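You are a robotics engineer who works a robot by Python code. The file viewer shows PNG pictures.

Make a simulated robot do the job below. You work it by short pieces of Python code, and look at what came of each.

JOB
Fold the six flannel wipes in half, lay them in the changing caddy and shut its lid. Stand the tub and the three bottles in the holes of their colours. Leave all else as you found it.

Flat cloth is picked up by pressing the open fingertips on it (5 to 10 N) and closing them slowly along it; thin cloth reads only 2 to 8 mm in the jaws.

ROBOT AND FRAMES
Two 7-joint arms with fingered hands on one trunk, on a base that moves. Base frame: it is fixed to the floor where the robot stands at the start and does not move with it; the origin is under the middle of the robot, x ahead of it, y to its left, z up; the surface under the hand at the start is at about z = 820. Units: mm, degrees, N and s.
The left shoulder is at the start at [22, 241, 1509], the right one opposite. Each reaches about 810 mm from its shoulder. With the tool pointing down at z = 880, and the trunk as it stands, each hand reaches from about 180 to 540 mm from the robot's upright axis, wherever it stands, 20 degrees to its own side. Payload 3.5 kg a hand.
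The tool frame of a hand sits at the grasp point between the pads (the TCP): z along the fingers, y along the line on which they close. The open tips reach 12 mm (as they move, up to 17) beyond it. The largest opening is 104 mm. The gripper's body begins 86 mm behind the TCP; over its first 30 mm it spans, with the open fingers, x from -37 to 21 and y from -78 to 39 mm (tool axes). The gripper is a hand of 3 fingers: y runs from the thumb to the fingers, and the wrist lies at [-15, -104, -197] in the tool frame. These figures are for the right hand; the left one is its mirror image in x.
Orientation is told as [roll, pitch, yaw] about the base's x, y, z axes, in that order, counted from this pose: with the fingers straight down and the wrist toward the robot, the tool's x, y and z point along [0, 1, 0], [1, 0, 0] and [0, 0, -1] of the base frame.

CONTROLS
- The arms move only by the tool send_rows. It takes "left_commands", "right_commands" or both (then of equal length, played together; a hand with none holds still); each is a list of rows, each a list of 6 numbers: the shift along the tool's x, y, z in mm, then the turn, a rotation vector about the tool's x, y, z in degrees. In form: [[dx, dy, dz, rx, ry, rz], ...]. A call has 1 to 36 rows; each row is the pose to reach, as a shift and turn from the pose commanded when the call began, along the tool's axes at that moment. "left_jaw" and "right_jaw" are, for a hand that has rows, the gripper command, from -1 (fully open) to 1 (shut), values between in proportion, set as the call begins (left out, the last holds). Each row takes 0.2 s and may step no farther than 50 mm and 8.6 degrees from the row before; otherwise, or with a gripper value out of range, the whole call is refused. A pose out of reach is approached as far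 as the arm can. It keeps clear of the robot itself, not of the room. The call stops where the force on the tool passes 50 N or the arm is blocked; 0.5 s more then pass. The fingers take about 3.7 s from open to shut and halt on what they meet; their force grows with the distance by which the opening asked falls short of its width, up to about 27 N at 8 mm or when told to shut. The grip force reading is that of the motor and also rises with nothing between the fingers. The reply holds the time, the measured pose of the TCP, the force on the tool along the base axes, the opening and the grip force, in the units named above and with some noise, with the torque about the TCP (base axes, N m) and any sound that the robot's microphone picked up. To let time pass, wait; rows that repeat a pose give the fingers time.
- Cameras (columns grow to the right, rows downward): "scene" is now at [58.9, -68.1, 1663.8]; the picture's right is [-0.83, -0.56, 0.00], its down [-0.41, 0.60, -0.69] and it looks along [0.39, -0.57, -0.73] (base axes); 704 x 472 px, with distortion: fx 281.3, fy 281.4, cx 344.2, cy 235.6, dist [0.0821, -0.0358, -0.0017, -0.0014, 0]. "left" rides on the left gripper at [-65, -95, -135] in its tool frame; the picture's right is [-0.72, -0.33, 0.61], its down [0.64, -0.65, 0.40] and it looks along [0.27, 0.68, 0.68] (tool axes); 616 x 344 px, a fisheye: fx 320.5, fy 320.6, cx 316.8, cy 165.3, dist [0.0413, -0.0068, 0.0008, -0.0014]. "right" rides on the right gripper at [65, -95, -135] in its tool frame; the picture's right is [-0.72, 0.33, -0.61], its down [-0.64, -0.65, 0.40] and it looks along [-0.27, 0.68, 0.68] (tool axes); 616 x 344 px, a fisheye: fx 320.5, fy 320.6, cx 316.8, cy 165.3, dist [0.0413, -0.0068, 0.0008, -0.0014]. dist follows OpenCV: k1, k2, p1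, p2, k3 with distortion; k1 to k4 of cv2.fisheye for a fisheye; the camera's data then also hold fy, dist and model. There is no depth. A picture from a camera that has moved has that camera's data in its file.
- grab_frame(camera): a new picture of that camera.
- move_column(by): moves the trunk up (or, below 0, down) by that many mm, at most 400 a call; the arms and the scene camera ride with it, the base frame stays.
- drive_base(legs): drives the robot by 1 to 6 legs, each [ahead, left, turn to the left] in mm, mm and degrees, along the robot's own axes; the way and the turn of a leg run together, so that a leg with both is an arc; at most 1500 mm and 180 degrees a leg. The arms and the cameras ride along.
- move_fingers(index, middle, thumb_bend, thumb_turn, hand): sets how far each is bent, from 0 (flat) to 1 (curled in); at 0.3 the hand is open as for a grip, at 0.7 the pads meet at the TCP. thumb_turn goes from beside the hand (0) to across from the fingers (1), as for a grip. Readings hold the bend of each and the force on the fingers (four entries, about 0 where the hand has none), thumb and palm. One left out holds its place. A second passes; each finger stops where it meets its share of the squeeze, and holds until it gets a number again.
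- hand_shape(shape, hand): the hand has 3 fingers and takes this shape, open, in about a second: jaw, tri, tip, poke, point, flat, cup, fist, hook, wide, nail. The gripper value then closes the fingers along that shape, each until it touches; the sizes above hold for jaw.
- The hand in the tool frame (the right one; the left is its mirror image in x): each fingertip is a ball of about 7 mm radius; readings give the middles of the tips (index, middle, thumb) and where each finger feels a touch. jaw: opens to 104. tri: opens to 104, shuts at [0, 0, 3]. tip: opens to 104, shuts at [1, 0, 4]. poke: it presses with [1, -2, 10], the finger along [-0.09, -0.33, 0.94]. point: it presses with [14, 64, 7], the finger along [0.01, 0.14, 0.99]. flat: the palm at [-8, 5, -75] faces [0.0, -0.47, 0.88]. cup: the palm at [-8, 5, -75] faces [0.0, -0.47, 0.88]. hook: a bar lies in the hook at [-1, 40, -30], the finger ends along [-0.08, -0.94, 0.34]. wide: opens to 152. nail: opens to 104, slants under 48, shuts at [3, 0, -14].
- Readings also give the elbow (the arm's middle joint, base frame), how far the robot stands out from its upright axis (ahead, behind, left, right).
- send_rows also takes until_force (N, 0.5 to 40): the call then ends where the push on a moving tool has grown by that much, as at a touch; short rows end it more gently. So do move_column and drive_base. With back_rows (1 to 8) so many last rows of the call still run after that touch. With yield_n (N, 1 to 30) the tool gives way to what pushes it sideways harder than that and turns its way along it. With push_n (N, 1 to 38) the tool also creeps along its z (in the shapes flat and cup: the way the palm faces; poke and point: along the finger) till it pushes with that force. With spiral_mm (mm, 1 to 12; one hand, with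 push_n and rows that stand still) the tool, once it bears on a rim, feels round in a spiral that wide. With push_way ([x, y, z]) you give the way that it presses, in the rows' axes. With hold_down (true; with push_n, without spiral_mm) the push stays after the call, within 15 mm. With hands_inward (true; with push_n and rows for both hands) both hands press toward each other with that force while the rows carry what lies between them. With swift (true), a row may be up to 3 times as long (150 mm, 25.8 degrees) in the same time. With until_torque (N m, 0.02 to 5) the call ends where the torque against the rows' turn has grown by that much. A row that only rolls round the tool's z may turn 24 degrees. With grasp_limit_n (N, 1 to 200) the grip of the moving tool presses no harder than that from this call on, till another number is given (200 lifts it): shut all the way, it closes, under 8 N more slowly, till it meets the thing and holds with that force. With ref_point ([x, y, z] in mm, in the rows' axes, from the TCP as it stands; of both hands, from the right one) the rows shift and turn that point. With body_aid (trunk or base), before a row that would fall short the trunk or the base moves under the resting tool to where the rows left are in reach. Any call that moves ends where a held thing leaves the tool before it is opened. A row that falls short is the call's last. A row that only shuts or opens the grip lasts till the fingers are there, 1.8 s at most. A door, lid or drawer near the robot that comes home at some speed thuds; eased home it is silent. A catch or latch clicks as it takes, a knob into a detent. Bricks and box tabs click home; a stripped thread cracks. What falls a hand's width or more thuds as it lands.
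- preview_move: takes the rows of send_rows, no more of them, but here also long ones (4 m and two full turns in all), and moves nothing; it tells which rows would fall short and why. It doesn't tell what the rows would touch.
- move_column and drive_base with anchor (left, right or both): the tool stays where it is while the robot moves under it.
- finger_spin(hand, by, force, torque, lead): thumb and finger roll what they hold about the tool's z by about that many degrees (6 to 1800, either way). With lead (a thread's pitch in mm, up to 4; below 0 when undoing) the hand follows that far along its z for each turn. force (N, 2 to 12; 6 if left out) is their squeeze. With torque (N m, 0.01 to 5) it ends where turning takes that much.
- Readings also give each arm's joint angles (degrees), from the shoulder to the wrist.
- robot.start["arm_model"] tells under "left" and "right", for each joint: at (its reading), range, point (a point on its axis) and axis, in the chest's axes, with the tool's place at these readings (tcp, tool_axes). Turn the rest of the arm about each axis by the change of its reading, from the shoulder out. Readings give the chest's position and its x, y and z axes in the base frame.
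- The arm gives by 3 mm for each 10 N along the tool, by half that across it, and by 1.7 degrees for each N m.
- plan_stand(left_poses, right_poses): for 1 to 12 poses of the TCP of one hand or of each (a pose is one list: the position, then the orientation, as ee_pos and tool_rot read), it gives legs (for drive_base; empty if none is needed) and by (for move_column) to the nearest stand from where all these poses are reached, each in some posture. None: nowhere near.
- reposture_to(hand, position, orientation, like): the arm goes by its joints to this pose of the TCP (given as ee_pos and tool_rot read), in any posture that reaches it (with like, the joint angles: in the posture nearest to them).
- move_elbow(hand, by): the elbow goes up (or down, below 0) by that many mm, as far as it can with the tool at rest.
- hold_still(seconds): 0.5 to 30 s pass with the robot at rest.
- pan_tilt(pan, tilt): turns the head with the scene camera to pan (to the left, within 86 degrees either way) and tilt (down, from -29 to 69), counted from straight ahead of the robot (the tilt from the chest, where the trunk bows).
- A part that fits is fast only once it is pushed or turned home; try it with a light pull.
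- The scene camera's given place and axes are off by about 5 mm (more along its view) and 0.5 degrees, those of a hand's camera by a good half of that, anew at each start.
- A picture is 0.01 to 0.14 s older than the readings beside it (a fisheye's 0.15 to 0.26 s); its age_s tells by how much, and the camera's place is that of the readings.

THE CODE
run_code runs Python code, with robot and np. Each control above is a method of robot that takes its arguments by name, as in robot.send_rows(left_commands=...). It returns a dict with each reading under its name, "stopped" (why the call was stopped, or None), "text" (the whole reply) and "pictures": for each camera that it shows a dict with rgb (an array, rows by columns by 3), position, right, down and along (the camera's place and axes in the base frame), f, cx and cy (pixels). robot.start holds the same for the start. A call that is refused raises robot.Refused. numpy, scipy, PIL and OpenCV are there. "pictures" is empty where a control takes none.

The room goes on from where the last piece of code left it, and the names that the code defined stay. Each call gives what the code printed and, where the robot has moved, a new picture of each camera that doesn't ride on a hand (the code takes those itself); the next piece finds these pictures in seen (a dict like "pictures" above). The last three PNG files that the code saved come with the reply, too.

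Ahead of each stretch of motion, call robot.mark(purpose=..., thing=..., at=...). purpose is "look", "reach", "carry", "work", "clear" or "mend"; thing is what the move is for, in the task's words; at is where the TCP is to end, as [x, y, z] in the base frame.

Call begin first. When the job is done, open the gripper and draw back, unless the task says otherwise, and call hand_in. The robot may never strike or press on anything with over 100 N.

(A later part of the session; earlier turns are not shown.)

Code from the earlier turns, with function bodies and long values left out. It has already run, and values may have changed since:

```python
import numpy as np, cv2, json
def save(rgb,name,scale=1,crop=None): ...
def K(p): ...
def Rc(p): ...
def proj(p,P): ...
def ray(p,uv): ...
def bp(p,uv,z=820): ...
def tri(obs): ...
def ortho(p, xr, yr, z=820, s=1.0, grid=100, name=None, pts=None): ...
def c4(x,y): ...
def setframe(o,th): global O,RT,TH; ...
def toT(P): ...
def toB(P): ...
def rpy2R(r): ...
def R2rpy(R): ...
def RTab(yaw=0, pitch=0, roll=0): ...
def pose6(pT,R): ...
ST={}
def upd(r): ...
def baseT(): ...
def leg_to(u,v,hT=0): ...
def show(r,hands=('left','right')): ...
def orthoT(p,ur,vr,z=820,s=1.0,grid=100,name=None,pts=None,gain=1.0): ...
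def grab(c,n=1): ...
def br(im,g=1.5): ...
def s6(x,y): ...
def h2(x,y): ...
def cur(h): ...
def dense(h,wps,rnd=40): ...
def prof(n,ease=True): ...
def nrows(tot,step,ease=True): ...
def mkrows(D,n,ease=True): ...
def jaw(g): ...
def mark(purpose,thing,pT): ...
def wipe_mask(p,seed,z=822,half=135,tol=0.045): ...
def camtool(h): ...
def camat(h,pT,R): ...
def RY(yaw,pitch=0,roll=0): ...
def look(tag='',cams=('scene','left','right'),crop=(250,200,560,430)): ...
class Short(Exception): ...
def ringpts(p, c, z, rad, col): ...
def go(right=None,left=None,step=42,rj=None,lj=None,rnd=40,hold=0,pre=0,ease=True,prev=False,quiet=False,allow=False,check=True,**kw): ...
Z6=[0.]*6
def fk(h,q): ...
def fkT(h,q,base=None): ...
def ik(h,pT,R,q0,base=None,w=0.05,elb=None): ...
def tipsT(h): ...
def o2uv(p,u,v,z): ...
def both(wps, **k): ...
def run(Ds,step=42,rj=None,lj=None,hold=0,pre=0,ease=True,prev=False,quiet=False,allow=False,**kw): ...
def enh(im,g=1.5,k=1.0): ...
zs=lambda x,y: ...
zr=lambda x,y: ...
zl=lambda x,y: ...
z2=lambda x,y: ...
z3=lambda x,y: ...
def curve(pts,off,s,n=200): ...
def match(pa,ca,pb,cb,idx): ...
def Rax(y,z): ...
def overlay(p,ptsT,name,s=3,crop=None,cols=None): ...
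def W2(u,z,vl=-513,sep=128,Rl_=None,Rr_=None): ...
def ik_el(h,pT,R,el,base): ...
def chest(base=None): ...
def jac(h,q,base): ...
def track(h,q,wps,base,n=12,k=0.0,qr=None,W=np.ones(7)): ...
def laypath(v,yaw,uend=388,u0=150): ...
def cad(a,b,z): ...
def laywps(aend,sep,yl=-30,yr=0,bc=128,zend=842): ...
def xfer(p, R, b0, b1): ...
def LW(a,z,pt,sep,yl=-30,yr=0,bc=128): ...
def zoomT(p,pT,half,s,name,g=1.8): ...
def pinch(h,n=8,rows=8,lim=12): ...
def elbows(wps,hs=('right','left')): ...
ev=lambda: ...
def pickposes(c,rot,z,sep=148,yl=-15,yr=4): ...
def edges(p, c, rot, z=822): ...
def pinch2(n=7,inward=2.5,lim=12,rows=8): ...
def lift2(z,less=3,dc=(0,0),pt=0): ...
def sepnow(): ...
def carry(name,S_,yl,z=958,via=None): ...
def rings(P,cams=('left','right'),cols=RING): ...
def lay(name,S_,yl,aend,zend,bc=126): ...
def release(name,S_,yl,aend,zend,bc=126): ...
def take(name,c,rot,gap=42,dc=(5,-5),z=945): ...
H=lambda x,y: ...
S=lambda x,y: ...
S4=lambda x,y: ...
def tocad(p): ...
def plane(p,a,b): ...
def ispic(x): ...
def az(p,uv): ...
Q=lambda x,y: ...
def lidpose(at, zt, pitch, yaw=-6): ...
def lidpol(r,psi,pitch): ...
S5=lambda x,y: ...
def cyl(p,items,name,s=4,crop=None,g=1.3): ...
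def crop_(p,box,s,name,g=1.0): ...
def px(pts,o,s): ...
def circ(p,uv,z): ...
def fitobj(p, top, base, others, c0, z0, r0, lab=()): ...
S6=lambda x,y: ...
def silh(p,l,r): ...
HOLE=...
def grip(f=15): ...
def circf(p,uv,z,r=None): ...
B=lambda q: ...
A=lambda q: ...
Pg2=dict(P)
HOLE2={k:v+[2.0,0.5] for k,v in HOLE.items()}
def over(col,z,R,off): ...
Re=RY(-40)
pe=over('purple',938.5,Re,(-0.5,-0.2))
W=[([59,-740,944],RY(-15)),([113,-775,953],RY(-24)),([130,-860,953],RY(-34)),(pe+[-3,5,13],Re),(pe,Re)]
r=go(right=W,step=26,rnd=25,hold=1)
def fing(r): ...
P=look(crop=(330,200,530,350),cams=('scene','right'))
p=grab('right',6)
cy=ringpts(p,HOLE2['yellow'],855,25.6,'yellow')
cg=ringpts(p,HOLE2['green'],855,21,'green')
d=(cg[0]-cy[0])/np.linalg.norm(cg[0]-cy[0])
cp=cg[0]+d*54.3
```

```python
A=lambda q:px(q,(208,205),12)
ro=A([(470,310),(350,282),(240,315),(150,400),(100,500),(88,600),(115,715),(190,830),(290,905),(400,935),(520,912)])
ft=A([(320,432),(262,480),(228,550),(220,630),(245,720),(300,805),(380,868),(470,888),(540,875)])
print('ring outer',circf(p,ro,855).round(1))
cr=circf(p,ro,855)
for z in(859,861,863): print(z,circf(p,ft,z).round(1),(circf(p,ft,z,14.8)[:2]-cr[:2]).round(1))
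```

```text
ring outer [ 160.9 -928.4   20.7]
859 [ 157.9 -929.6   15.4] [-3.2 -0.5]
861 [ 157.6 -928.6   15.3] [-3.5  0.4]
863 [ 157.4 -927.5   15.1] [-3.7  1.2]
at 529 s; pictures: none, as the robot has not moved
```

```python
p0,R0=cur('right');p1=p0+[3.2,0,-1.5]
mark('carry','purple bottle',[p1[0],p1[1],903])
r=go(right=[(p1,Re),([p1[0]-0.2,p1[1],930],Re),([p1[0]-0.8,p1[1],897],Re)],step=4,rnd=1,until_force=4)
fing(r)
P=look(crop=(330,200,530,350),cams=('scene','right'))
```

```text
t 531.7 stopped stopped in row 12 (right hand): the force on the tool changed by as much as was asked; the commanded pose now lies on the row's line, as far along as the tool got base [-181.  -438.6  -21. ] chest z 1400.1 out [540.0, 240.0, 500.0, 470.0]
  right T [ 162.6 -930.   904.2] rpyT [  0.    0.3 -40.2] F [0.  0.3 1.6] gap 8.7 grip 11.0 elbowT [-199.  -855.4 1160. ]
['right_finger_gap: 8.7', 'right_finger forces: [6.8, 4.6, 0.0, 0.1, 9.9, 0.0]', 'right_fingertips: [[6.5, 11.3, 3.8], [-11.0, 9.0, 3.7], [1.3, -13.7, 2.6]]', 'right_touch: [[3.5, 8.7, 4.8], [-6.2, 5.7, 7.4], [-0.5, -8.5, 2.8]]']
at 532 s; pictures: scene, s.png, right.png
```

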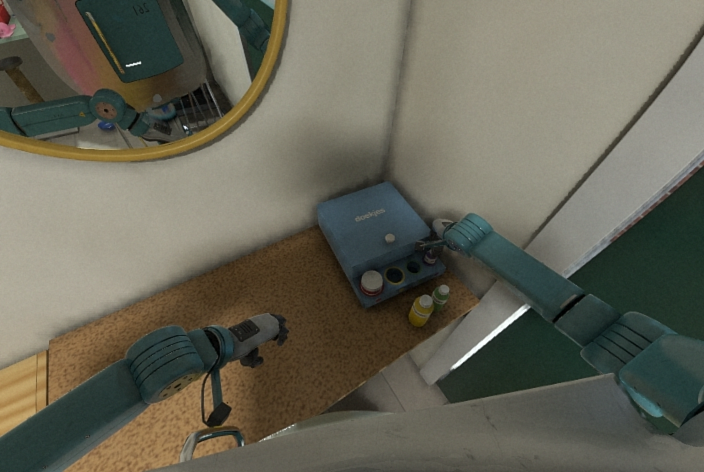

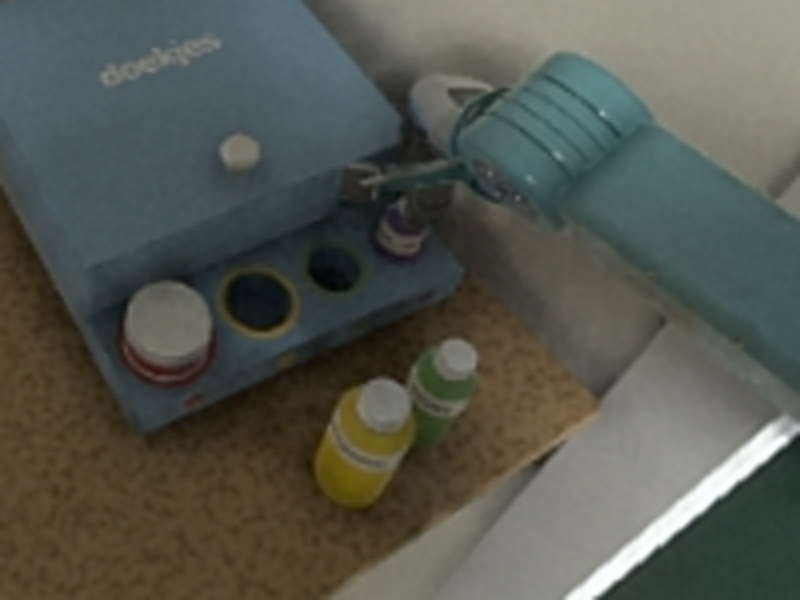

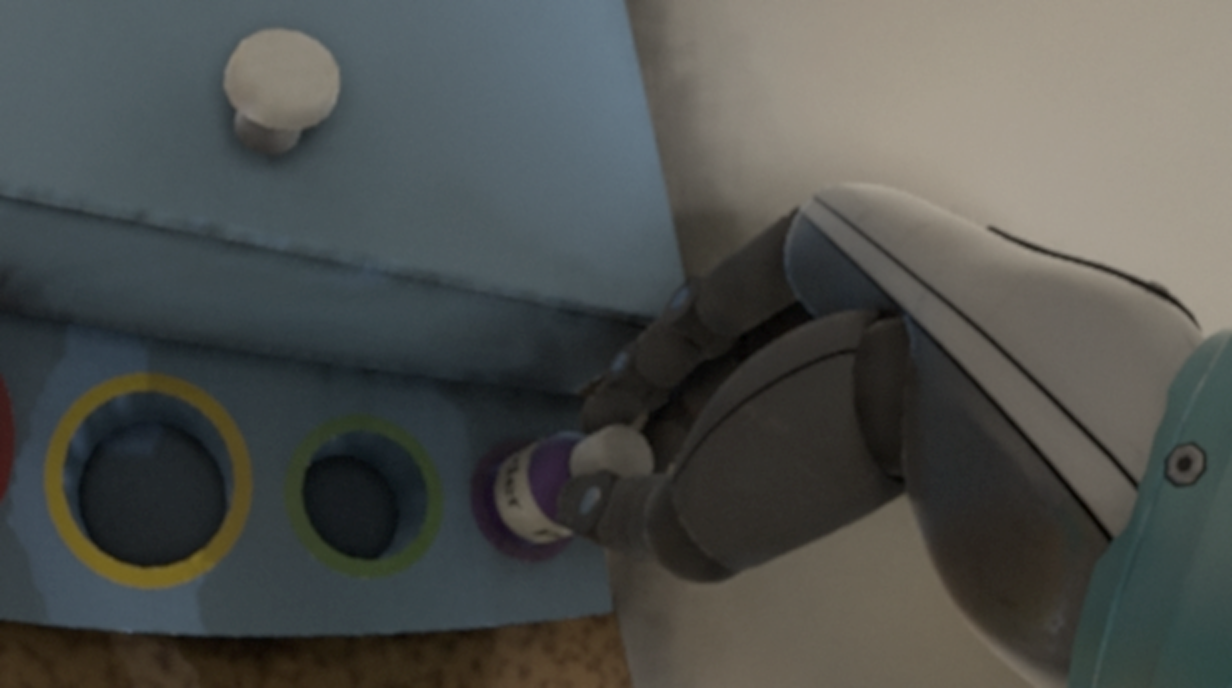

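```python
p=grab('right',4)
cy=ringpts(p,HOLE2['yellow'],855,25.6,'yellow');cg=ringpts(p,HOLE2['green'],855,21,'green');print(cy,cg)
HOLE2['yellow']=cy[0];HOLE2['green']=cg[0]
p0,R0=cur('right');Rg=RY(-28);pg=np.r_[np.array([55,-864])-(RT.T@Rg@np.array([-1.5,0,0]))[:2],915.5]
W=[(p0+[0,0,36],Re),([105,-895,950],RY(-34)),(pg+[0,0,30],Rg),(pg,Rg)]
tr=track('right',ST['right_joint angles'],W,None)
for q,el in tr: print(q.round(),el.round())
assert min(el[1] for q,el in tr)>-920
mark('clear','purple bottle',p0+[0,0,36])
r=robot.send_rows(right_commands=[Z6],right_jaw=jaw(37));show(r,['right'])
mark('reach','green bottle',pg)
r=go(right=W,step=24,rnd=22)
P=look(crop=(330,200,530,350),cams=('scene','right'))
```

```text
(array([ 171.6, -812.4]), np.float64(26.1), 60) (array([ 165.8, -874.6]), np.float64(21.7), 60)
[ 19.  36. -30.  89.  13. -62.  50.] [-205. -867. 1168.]
[  8.  45. -29. 106.  13. -63.  52.] [-266. -881. 1180.]
[ -3.  51. -28. 116.  11. -59.  54.] [-312. -887. 1196.]
[ -4.  48. -29. 110.   8. -54.  54.] [-310. -876. 1185.]
t 533.4 stopped None base [-181.  -438.6  -21. ] chest z 1400.2 out [550.0, 240.0, 500.0, 470.0]
  right T [ 161.7 -929.5  904.2] rpyT [  0.    0.3 -40.2] F [0.  0.2 0.6] gap 35.6 grip 0.2 elbowT [-199.9 -855.7 1160. ]
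  > left_mean force: [-0.65, -0.24, 0.79]
  > right_mean force: [0.04, 0.19, 0.83]
t 535.9 stopped None base [-181.  -438.6  -21. ] chest z 1400.2 out [430.0, 240.0, 500.0, 530.0]
  right T [  55.6 -863.1  914.9] rpyT [ -0.2   0.  -27.9] F [ 0.2 -0.   0.3] gap 36.4 grip 0.1 elbowT [-309.4 -874.5 1184. ]
at 536 s; pictures: scene, s.png, right.png
```

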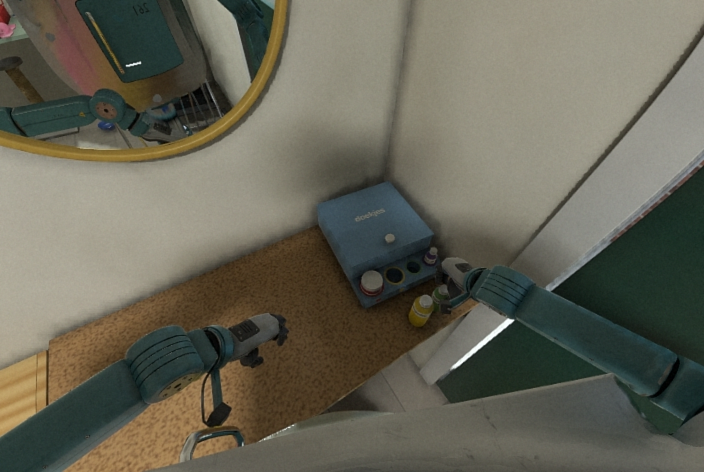

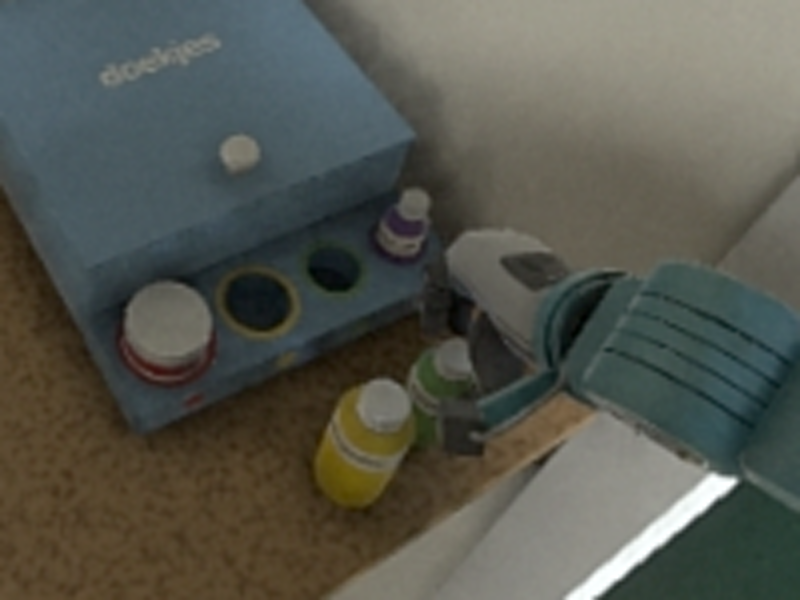

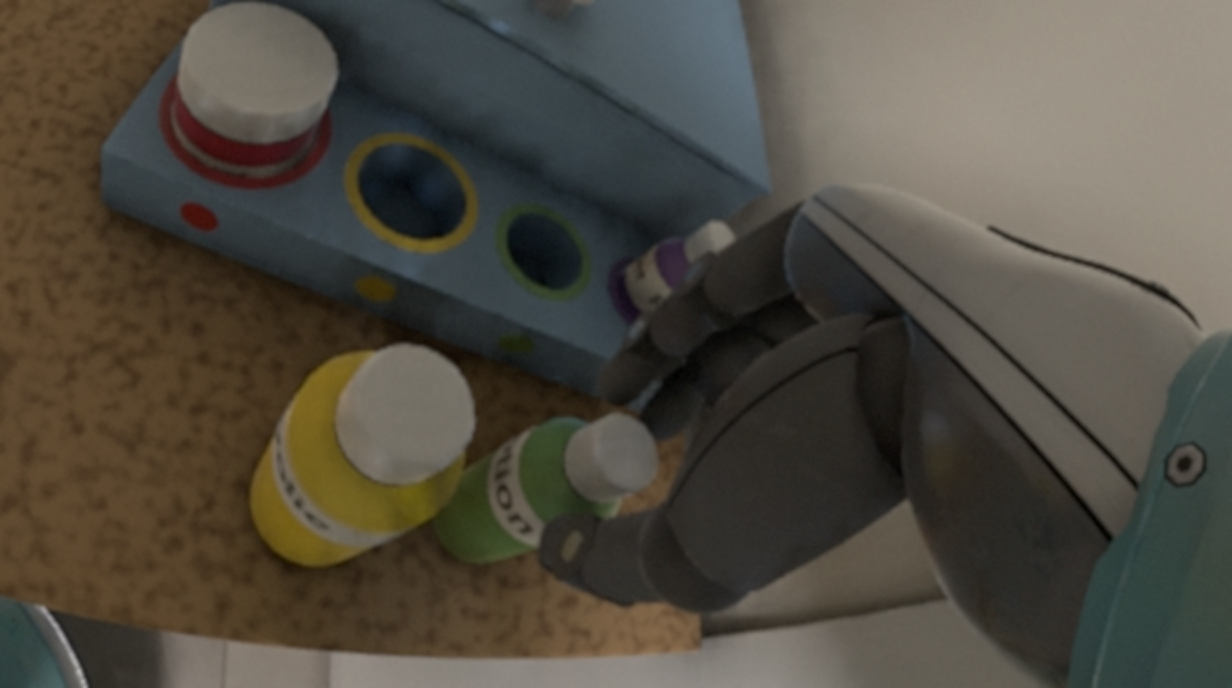

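```python
Pgr=dict(P)
r=grip(15)
ff=ST['right_finger forces'];assert ff[0]>1.5 and ff[1]>1.5 and ff[4]>4, ff
p0,R0=cur('right');Re=RY(-32);pe=over('green',p0[2]+39,Re,(-1,-0.2));print(pe)
W=[(p0+[1,0,44],Rg),([110,-869,p0[2]+54],RY(-30)),(pe+[-4,0,12],Re),(pe,Re)]
mark('carry','green bottle',over('green',p0[2]+5,Re,(-1,-0.2)));zpick=p0[2]
r=go(right=W,step=22,rnd=22,hold=1);fing(r)
p=grab('right',6);save(br(p['rgb'],1.25),'right.png',2)
cy=ringpts(p,HOLE2['yellow'],855,25.6,'yellow');print(cy)
crop_(p,(200,205,290,295),12,'a.png',1.4)
```

```text
t 537.4 stopped None base [-181.  -438.6  -21. ] chest z 1400.2 out [420.0, 240.0, 500.0, 530.0]
  right T [  55.7 -863.1  914.7] rpyT [ -0.2   0.  -27.9] F [ 0.2 -0.   0.8] gap 15.1 grip 15.3 elbowT [-309.4 -874.5 1184. ]
  > left_mean force: [-0.67, -0.3, 0.81]
  > right_mean force: [0.28, -0.02, 0.71]
['right_finger_gap: 15.1', 'right_finger forces: [8.6, 5.4, 0.0, 0.0, 12.9, 0.1]', 'right_fingertips: [[5.7, 14.1, 3.9], [-11.0, 13.3, 4.4], [-0.3, -14.7, 2.7]]', 'right_touch: [[4.3, 9.9, 3.9], [-7.1, 10.1, 5.3], [-0.1, -10.4, 3.8]]']
[ 166.5 -873.8  953.7]
t 539.8 stopped None base [-181.  -438.6  -21. ] chest z 1400.2 out [530.0, 240.0, 500.0, 480.0]
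  right T [ 167.4 -873.8  954.1] rpyT [  0.1  -0.1 -31.9] F [ 0.2 -0.  -0.1] gap 14.1 grip 15.4 elbowT [-208.2 -859.4 1162. ]
['right_finger_gap: 14.1', 'right_finger forces: [9.1, 5.2, 0.1, 0.0, 13.0, 0.0]', 'right_fingertips: [[5.7, 14.1, 3.9], [-11.0, 13.3, 4.4], [-0.3, -14.7, 2.7]]', 'right_touch: [[3.4, 9.9, 4.2], [-6.8, 10.3, 4.8], [-0.4, -9.7, 3.0]]']
(array([ 173.1, -812.1]), np.float64(25.6), 60)
at 540 s; pictures: scene, right.png, a.png
```

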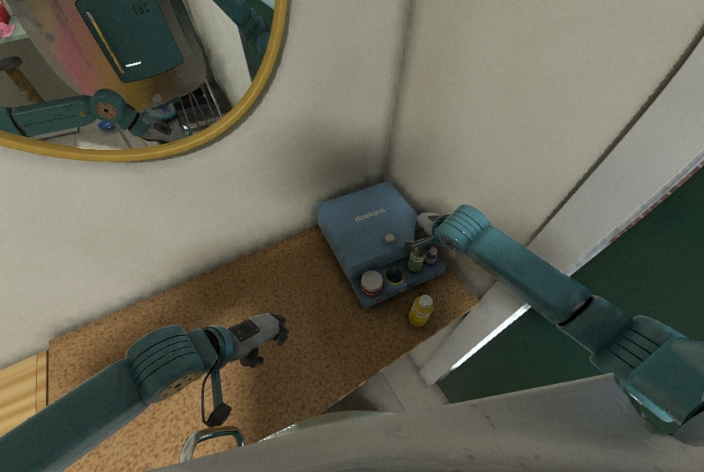

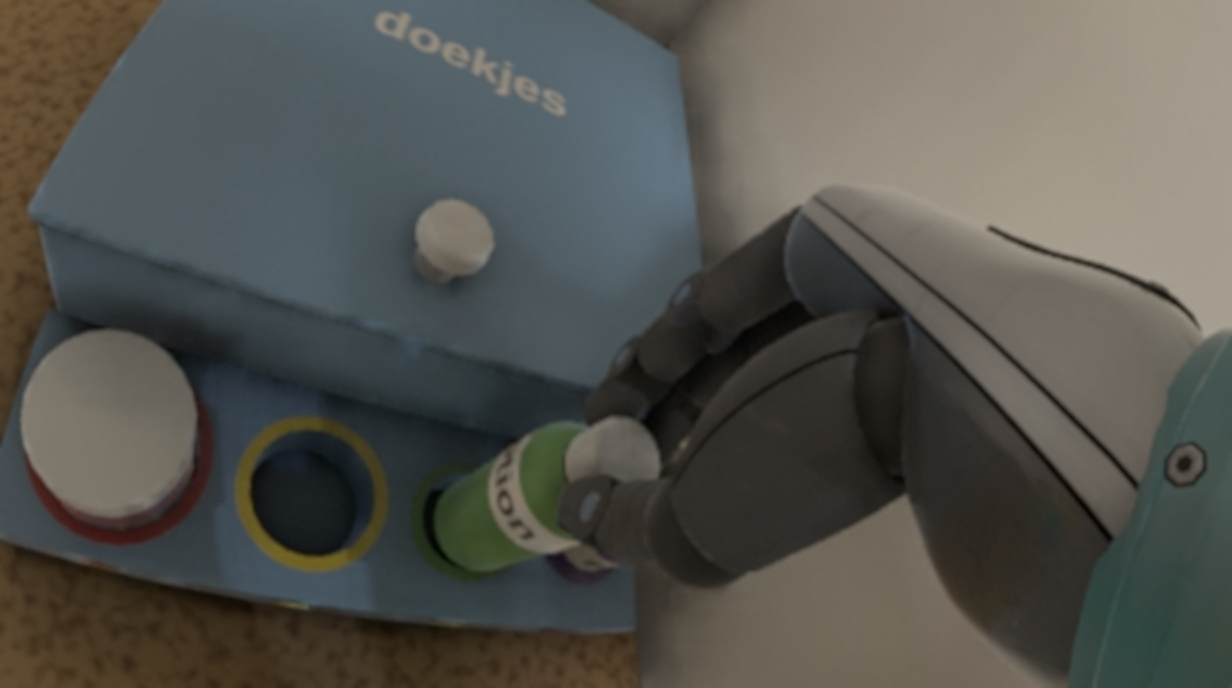

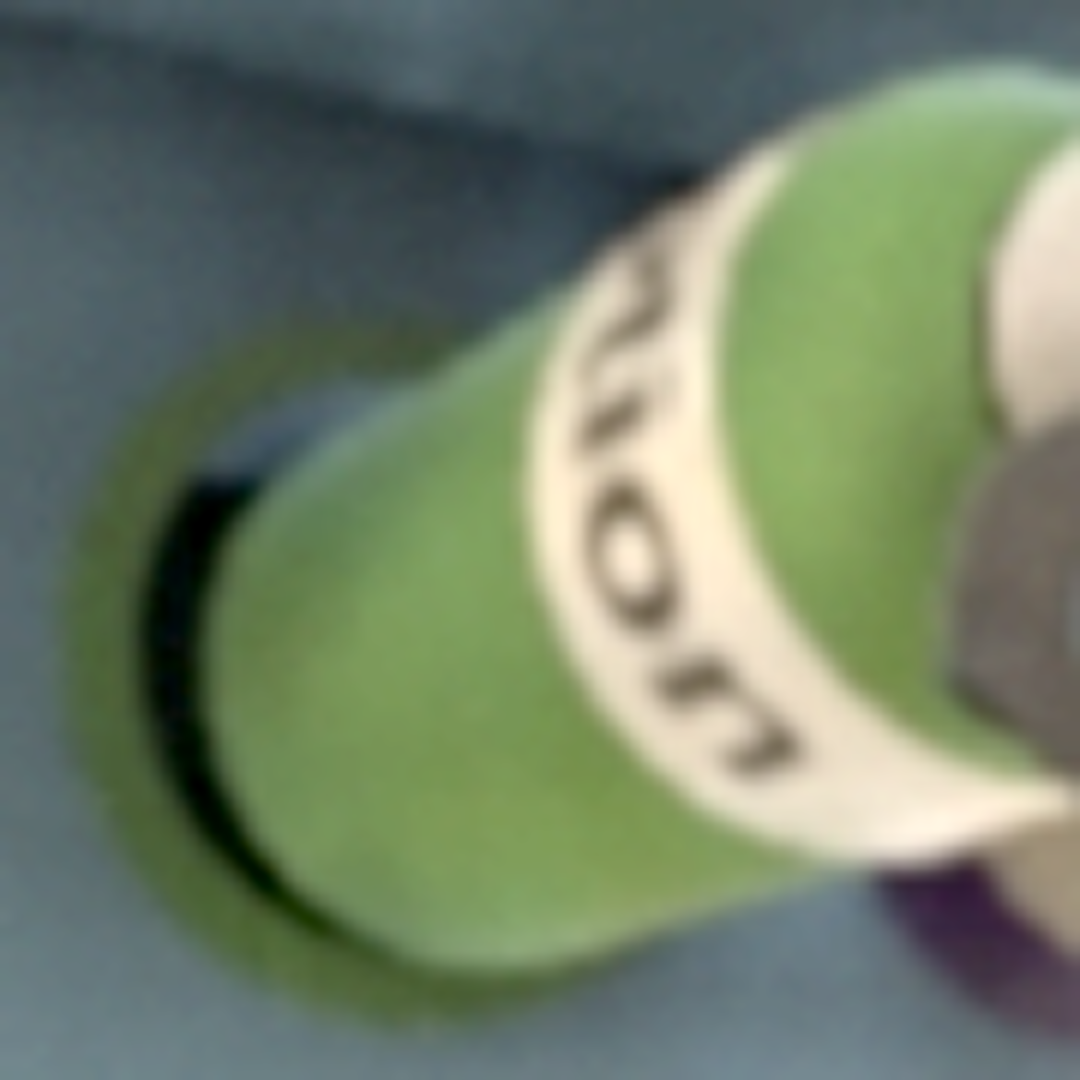

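```python
A=lambda q:px(q,(200,205),12)
ro=A([(450,320),(350,310),(240,335),(150,410),(90,510),(60,630),(80,760),(150,890),(260,990),(380,1032),(480,1025)])
ri=A([(350,380),(270,400),(200,460),(155,550),(138,650),(160,760),(230,870),(320,935)])
ft=A([(310,455),(250,510),(212,590),(203,680),(235,790),(300,890),(390,955),(480,972),(560,962)])
cr=circf(p,ro,855);print('ring',cr.round(1),circf(p,ri,855).round(1),'by extension',cy[0]+HOLE2['green']-HOLE2['yellow'])
for z in(859,861,863): print(z,circf(p,ft,z).round(1),(circf(p,ft,z,18.2)[:2]-cr[:2]).round(1))
```

```text
ring [ 167.1 -873.6   24.3] [ 167.3 -874.1   19.7] by extension [ 167.3 -874.3]
859 [ 165.1 -876.1   18.7] [-2.3 -2. ]
861 [ 164.7 -875.2   18.5] [-2.6 -1.2]
863 [ 164.3 -874.2   18.4] [-2.9 -0.5]
at 540 s; pictures: none, as the robot has not moved
```

```python
p0,R0=cur('right');p1=p0+[2.4,1.3,-1.5]
mark('carry','green bottle',[p1[0],p1[1],zpick+5])
r=go(right=[(p1,Re),([p1[0]-0.2,p1[1],p1[2]-7],Re),([p1[0]-0.8,p1[1]-0.3,zpick-2],Re)],step=4,rnd=1,until_force=4.5)
fing(r);print(cur('right')[0][2]-zpick)
P=look(crop=(330,200,530,350),cams=('scene','right'))
```

```text
t 542.8 stopped stopped in row 13 (right hand): the force on the tool changed by as much as was asked; the commanded pose now lies on the row's line, as far along as the tool got base [-180.9 -438.6  -21. ] chest z 1400.1 out [530.0, 240.0, 500.0, 470.0]
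  right T [ 168.8 -872.7  919.8] rpyT [  0.1  -0.2 -31.9] F [ 0.7 -1.   0.3] gap 13.6 grip 14.7 elbowT [-204.6 -850.9 1156. ]
['right_finger_gap: 13.6', 'right_finger forces: [9.3, 6.2, 0.1, 0.0, 14.1, 0.0]', 'right_fingertips: [[5.7, 14.1, 3.9], [-11.0, 13.3, 4.4], [-0.3, -14.7, 2.7]]', 'right_touch: [[4.4, 9.9, 4.7], [-8.5, 10.0, 7.0], [-1.3, -9.8, 3.1]]']
5.099999999999909
at 543 s; pictures: scene, s.png, right.png
```

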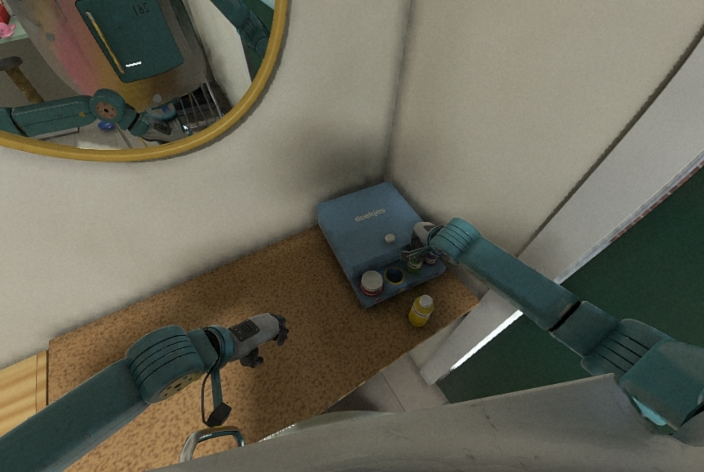

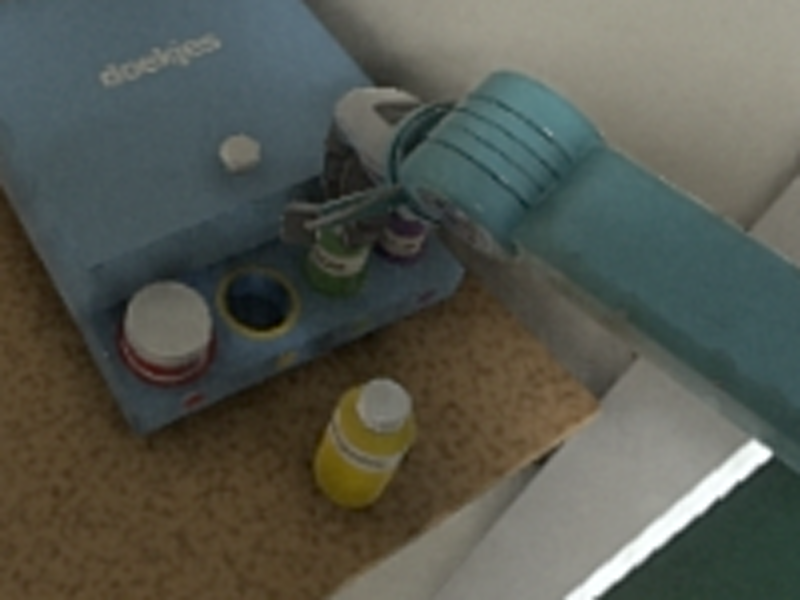

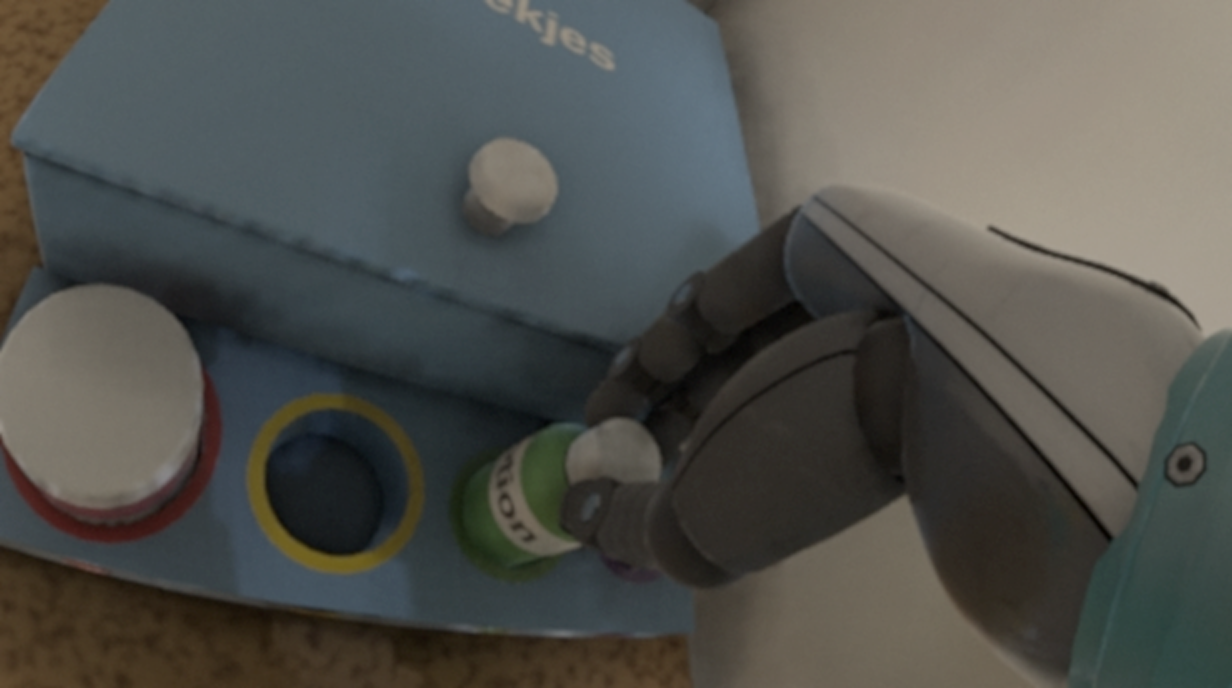

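```python
p=grab('right',4);cy=ringpts(p,HOLE2['yellow'],855,25.6,'yellow');print(cy);HOLE2['yellow']=cy[0]
yt=np.array([H(*x) for x in[(365,360),(400,343),(440,353),(468,385),(475,420),(460,452)]]);print(circf(Pgr['right'],yt,929).round(1))
p0,R0=cur('right');Rg=RY(-26);pg=np.r_[np.array([52,-801.2])-(RT.T@Rg@np.array([-1.5,0,0]))[:2],924.5]
W=[(p0+[0,0,34],Re),([108,-835,962],RY(-29)),(pg+[0,0,30],Rg),(pg,Rg)]
tr=track('right',ST['right_joint angles'],W,None)
for q,el in tr: print(q.round(),el.round())
assert min(el[1] for q,el in tr)>-920
mark('clear','green bottle',p0+[0,0,34])
r=robot.send_rows(right_commands=[Z6],right_jaw=jaw(42));show(r,['right'])
mark('reach','yellow bottle',pg)
r=go(right=W,step=24,rnd=22)
P=look(crop=(330,200,530,350),cams=('scene','right'))
```

```text
(array([ 171.3, -812.6]), np.float64(26.1), 60)
[  52.  -800.1   13.8]
[ 19.  35. -33.  97.  12. -65.  47.] [-206. -861. 1163.]
[  7.  42. -33. 113.  10. -68.  52.] [-261. -868. 1168.]
[ -4.  46. -33. 123.   3. -67.  56.] [-308. -867. 1176.]
[ -4.  44. -34. 118.   0. -62.  57.] [-309. -858. 1169.]
t 544.4 stopped None base [-181.  -438.6  -21. ] chest z 1400.2 out [540.0, 240.0, 500.0, 470.0]
  right T [ 168.8 -872.7  919.7] rpyT [  0.1  -0.1 -31.9] F [ 0.5 -0.5  0.3] gap 41.2 grip 0.1 elbowT [-204.6 -850.9 1156. ]
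  > left_mean force: [-0.64, 0.02, 1.02]
  > right_mean force: [0.06, -0.58, 0.63]
t 547.1 stopped None base [-181.  -438.6  -21. ] chest z 1400.1 out [410.0, 240.0, 500.0, 510.0]
  right T [  52.  -799.8  924.7] rpyT [  0.2   0.4 -26.3] F [ 0.4 -0.4  0.6] gap 41.2 grip 0.0 elbowT [-308.4 -857.4 1168. ]
at 547 s; pictures: scene, s.png, right.png
```

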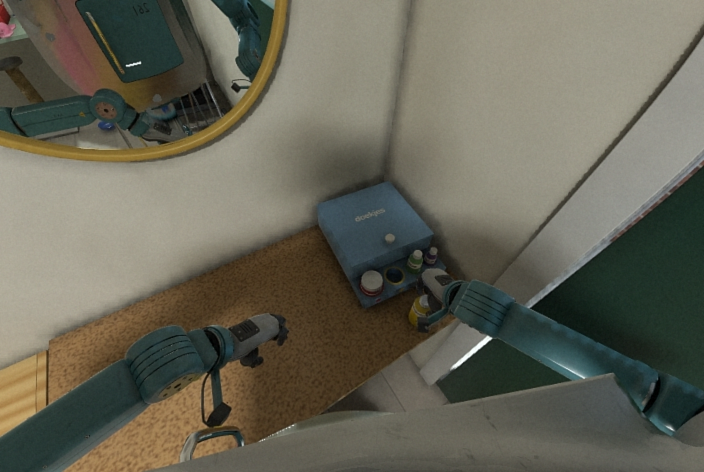

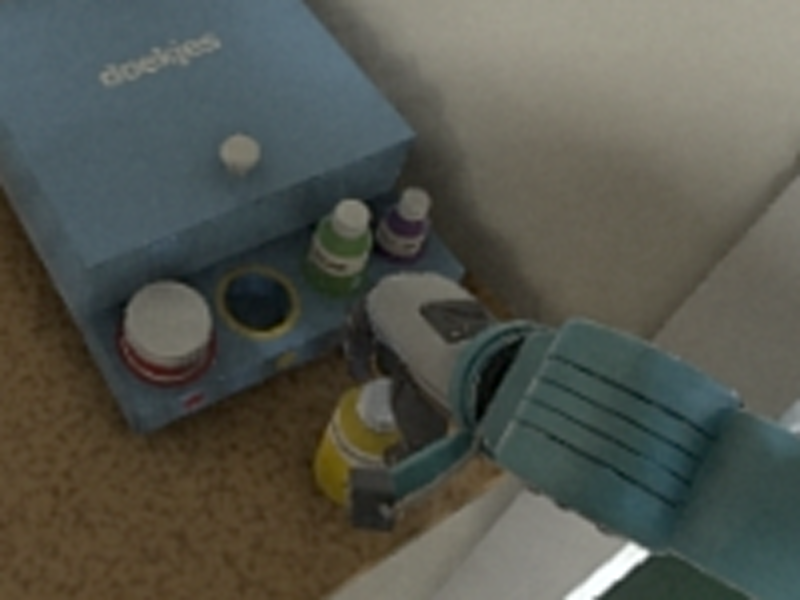

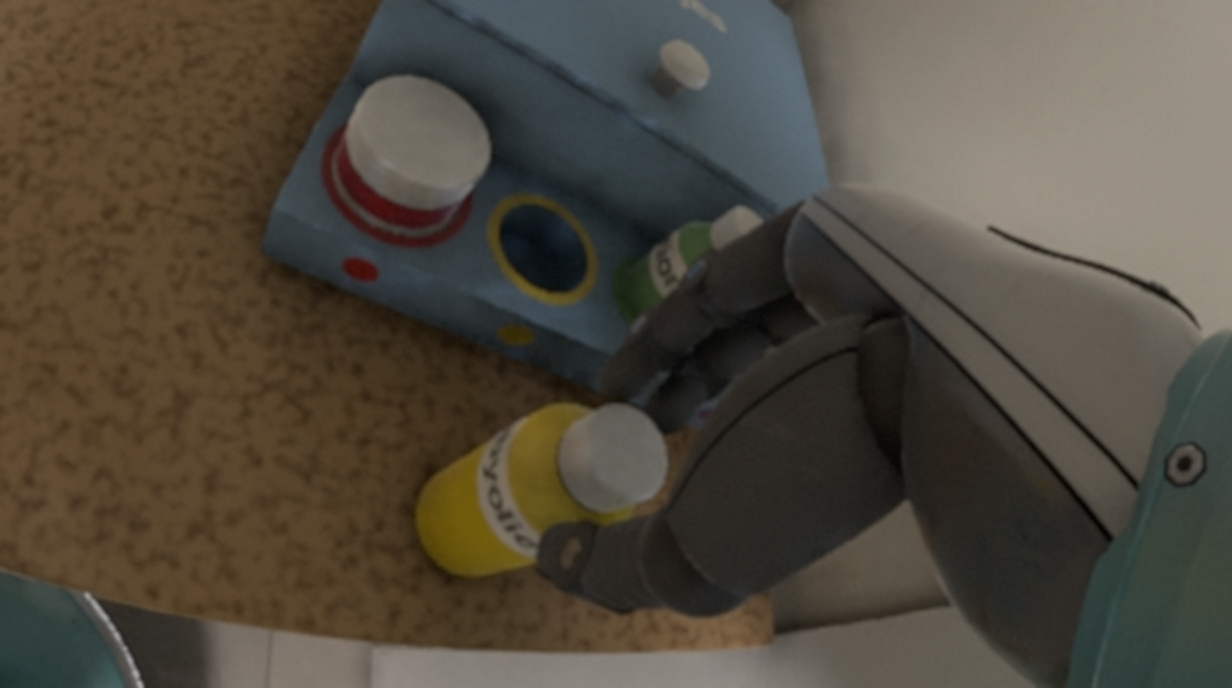

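```python
r=grip(17)
ff=ST['right_finger forces'];assert ff[0]>1.5 and ff[1]>1.5 and ff[4]>4, ff
p0,R0=cur('right');zpick=p0[2];Re=RY(-28);pe=np.r_[HOLE2['yellow']+[3.3,1.3],zpick+39];print(pe)
W=[(p0+[1,0,44],Rg),([112,-806,zpick+54],RY(-27)),(pe+[-4,0,12],Re),(pe,Re)]
mark('carry','yellow bottle',[pe[0],pe[1],zpick+5])
r=go(right=W,step=22,rnd=22,hold=1);fing(r)
p=grab('right',6);save(br(p['rgb'],1.25),'right.png',2)
crop_(p,(190,205,285,305),11,'a.png',1.4)
```

```text
t 548.7 stopped None base [-181.  -438.6  -21. ] chest z 1400.1 out [400.0, 240.0, 500.0, 510.0]
  right T [  52.1 -799.8  924.6] rpyT [  0.2   0.3 -26.3] F [0.4 0.  0.6] gap 19.3 grip 12.0 elbowT [-308.4 -857.4 1168. ]
  > left_mean force: [-0.69, -0.13, 1.06]
  > right_mean force: [0.35, -0.3, 0.85]
['right_finger_gap: 19.3', 'right_finger forces: [8.8, 3.7, 0.1, 0.1, 11.9, 0.0]', 'right_fingertips: [[5.8, 16.2, 4.0], [-11.5, 17.2, 3.7], [-0.3, -19.0, 3.0]]', 'right_touch: [[3.6, 12.2, 4.7], [-8.9, 12.0, 4.1], [0.2, -14.2, 2.8]]']
[ 174.6 -811.3  963.6]
t 551.1 stopped None base [-181.  -438.6  -21. ] chest z 1400.5 out [520.0, 240.0, 500.0, 460.0]
  right T [ 175.5 -810.6  963.9] rpyT [ -0.4   0.2 -27.5] F [ 0.2 -0.3 -0.8] gap 18.8 grip 16.9 elbowT [-195.  -841.6 1151. ]
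['right_finger_gap: 18.8', 'right_finger forces: [11.6, 5.5, 0.1, 0.1, 17.1, 0.1]', 'right_fingertips: [[5.8, 16.2, 4.0], [-12.6, 15.8, 3.1], [-0.6, -17.6, 2.6]]', 'right_touch: [[3.9, 13.0, 5.1], [-8.8, 12.0, 4.0], [0.2, -13.5, 4.0]]']
at 551 s; pictures: scene, right.png, a.png
```

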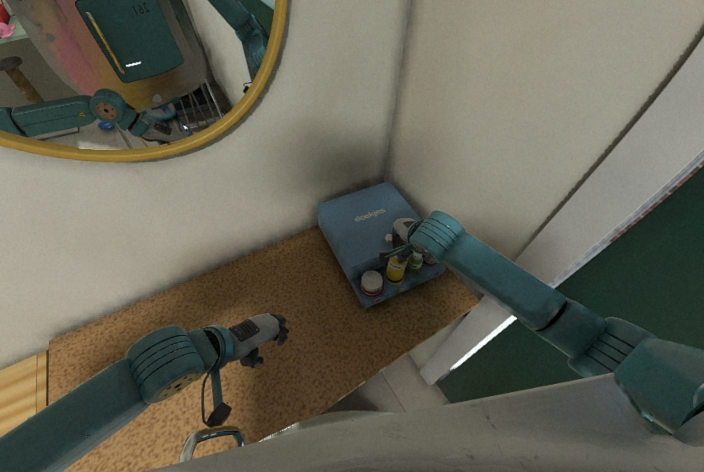

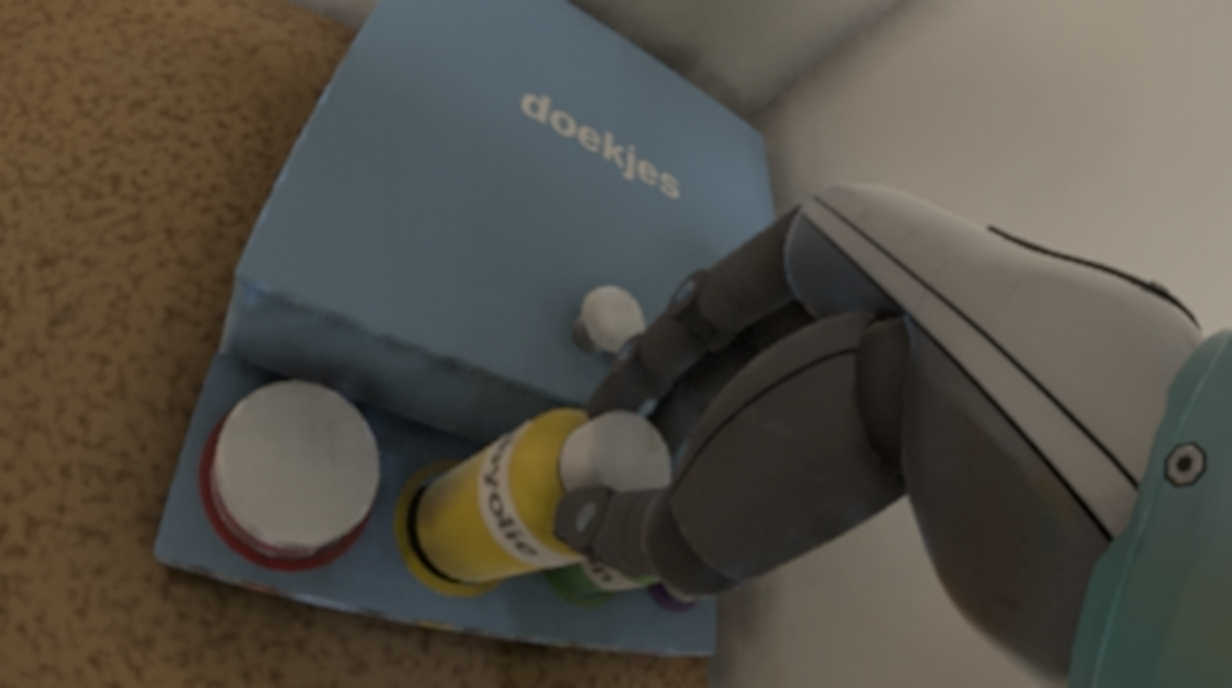

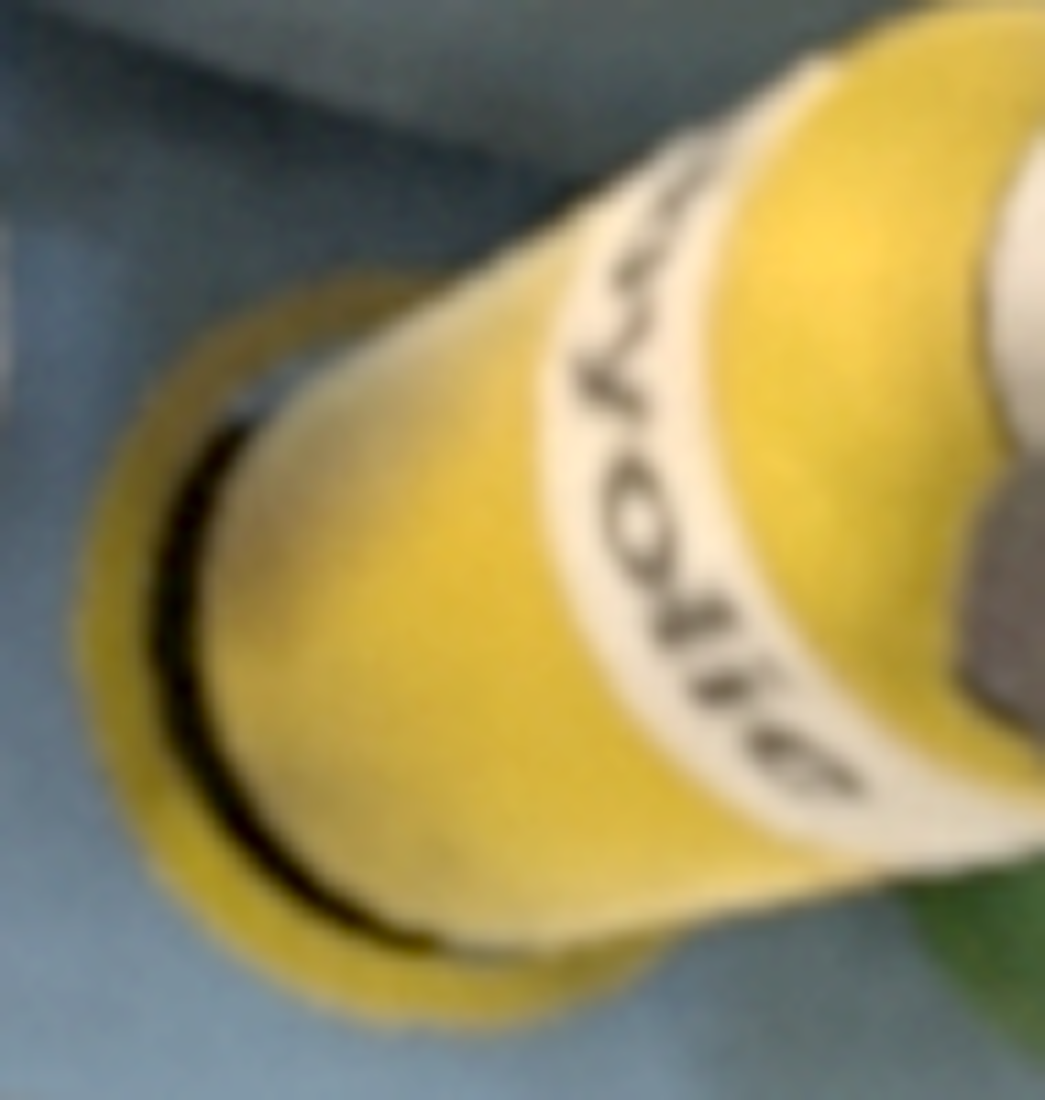

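```python
A=lambda q:px(q,(190,205),11)
ro=A([(430,272),(350,275),(250,312),(150,395),(90,515),(70,630),(100,770),(170,900),(280,995),(400,1030),(500,1035),(600,1000),(670,945)])
ft=A([(285,400),(235,460),(205,550),(200,650),(230,760),(300,865),(390,930),(480,950),(560,945)])
cr=circf(p,ro,855);print('ring',cr.round(1))
print(circf(p,ft,861).round(1));off=circf(p,ft,861,22.6)[:2]-cr[:2];print(off.round(1))
assert np.linalg.norm(off)<3
p0,R0=cur('right');p1=p0+[-off[0],-off[1],-1.5]
mark('carry','yellow bottle',[p1[0],p1[1],zpick+5])
r=go(right=[(p1,R0),([p1[0]-0.2,p1[1],p1[2]-7],R0),([p1[0]-0.6,p1[1]-0.2,zpick-2],R0)],step=4,rnd=1,until_force=5)
fing(r);print(cur('right')[0][2]-zpick)
P=look(crop=(330,200,530,350),cams=('scene','right'))
```

```text
ring [ 173.3 -811.7   28.7]
[ 173.4 -813.4   23. ]
[-0.2 -1.2]
t 554.2 stopped stopped in row 13 (right hand): the force on the tool changed by as much as was asked; the commanded pose now lies on the row's line, as far along as the tool got base [-181.  -438.6  -21. ] chest z 1400.4 out [520.0, 240.0, 500.0, 450.0]
  right T [ 174.7 -809.8  929.3] rpyT [ -0.4   0.1 -28. ] F [ 0.1 -0.4  0.6] gap 19.0 grip 17.0 elbowT [-197.3 -830.8 1144. ]
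['right_finger_gap: 19.0', 'right_finger forces: [12.1, 5.7, 0.0, 0.1, 17.4, 0.0]', 'right_fingertips: [[5.8, 16.2, 4.0], [-12.6, 15.8, 3.1], [-0.6, -17.6, 2.6]]', 'right_touch: [[4.3, 13.1, 4.0], [-9.4, 12.3, 2.9], [0.0, -13.5, 3.1]]']
4.699999999999932
at 554 s; pictures: scene, s.png, right.png
```

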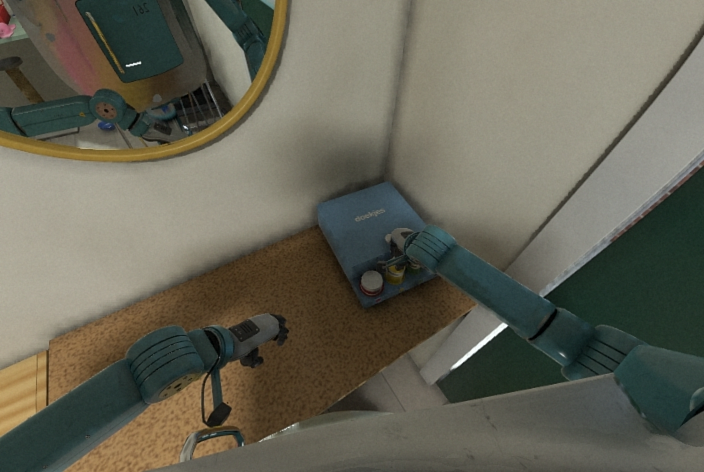

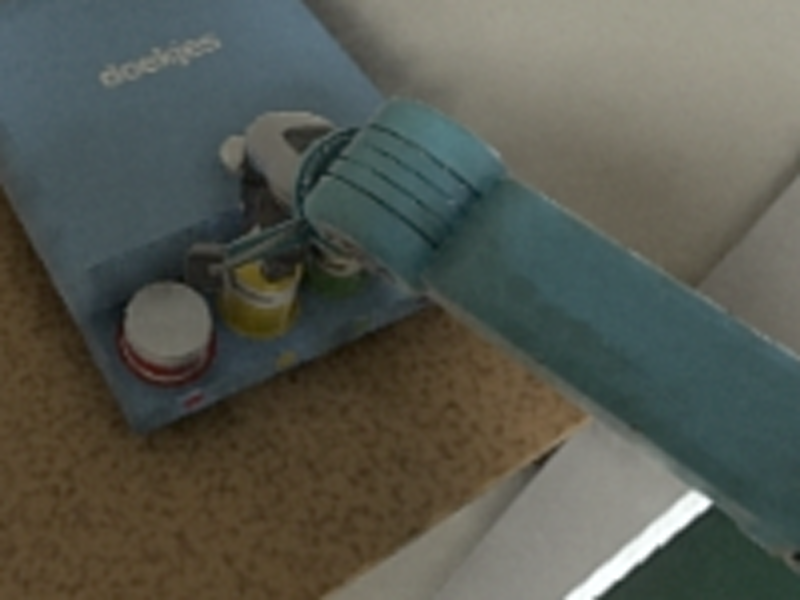

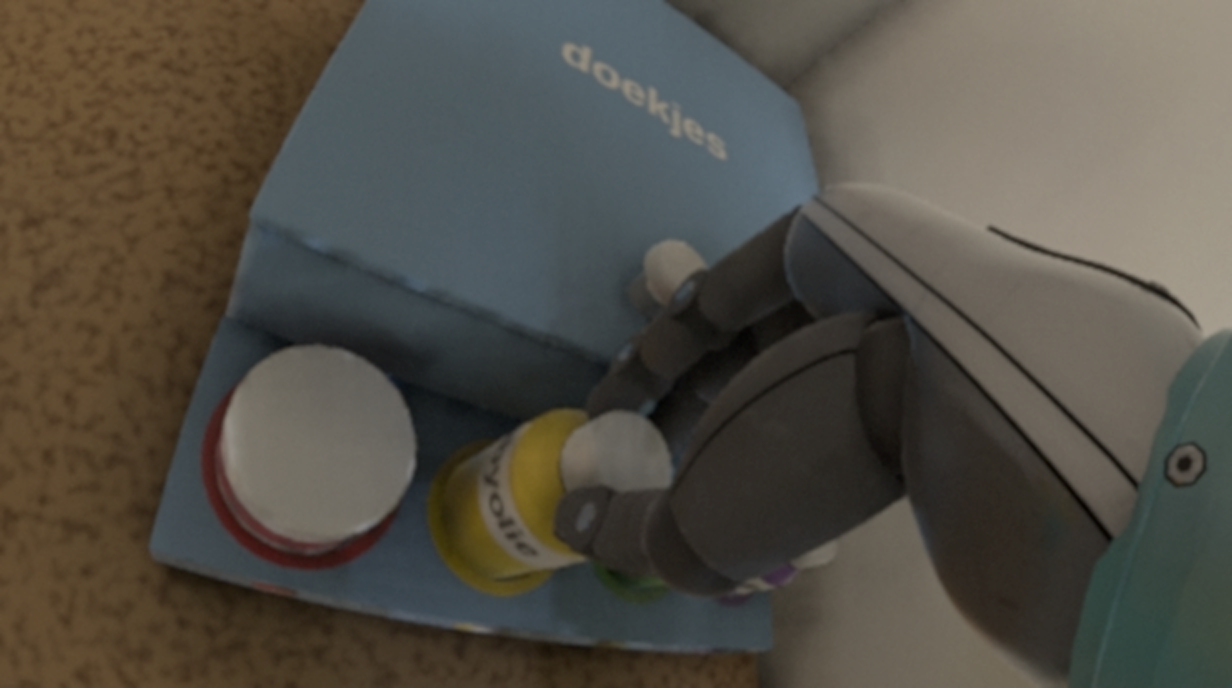

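```python
p0,R0=cur('right')
W=[(p0+[0,0,38],R0),([85,-785,1010],RY(-27,-12))]
tr=track('right',ST['right_joint angles'],W,None)
for q,el in tr: print(q.round(),el.round())
assert min(el[1] for q,el in tr)>-915
mark('clear','yellow bottle',W[-1][0])
r=robot.send_rows(right_commands=[Z6],right_jaw=jaw(44));show(r,['right'])
pl,Rl=cur('left')
r=both([(pl,Rl,*W[0]),(pl,Rl,*W[1])],step=20,rnd=25,rj=-1,lj=-1)
P=look(crop=(300,170,520,350))
```

```text
[ 19.  31. -37. 103.   8. -72.  48.] [-195. -841. 1151.]
[ -3.  42. -34. 131. -10. -71.  59.] [-302. -854. 1164.]
t 555.6 stopped None base [-181.  -438.6  -21. ] chest z 1400.5 out [530.0, 240.0, 500.0, 450.0]
  right T [ 174.7 -809.8  929.1] rpyT [ -0.4   0.1 -28. ] F [ 0.2 -0.2  0.5] gap 43.5 grip 0.1 elbowT [-197.3 -830.8 1144. ]
  > left_mean force: [0.14, -0.31, 1.07]
  > right_mean force: [0.02, -0.35, 0.87]
t 557.7 stopped None base [-180.9 -438.6  -21. ] chest z 1400.9 out [440.0, 240.0, 500.0, 500.0]
  left T [ 130.  -449.9  950.4] rpyT [  0.1   0.1 -70. ] F [ 0.5 -0.3  1.3] gap 99.3 grip 0.1 elbowT [  47.5  -74.1 1164. ]
  right T [  85.4 -785.  1010.1] rpyT [ -0.  -12.2 -26.9] F [-0.  -0.2 -0.3] gap 98.3 grip 0.0 elbowT [-302.4 -853.4 1164. ]
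at 558 s; pictures: scene, s.png, left.png, right.png
```

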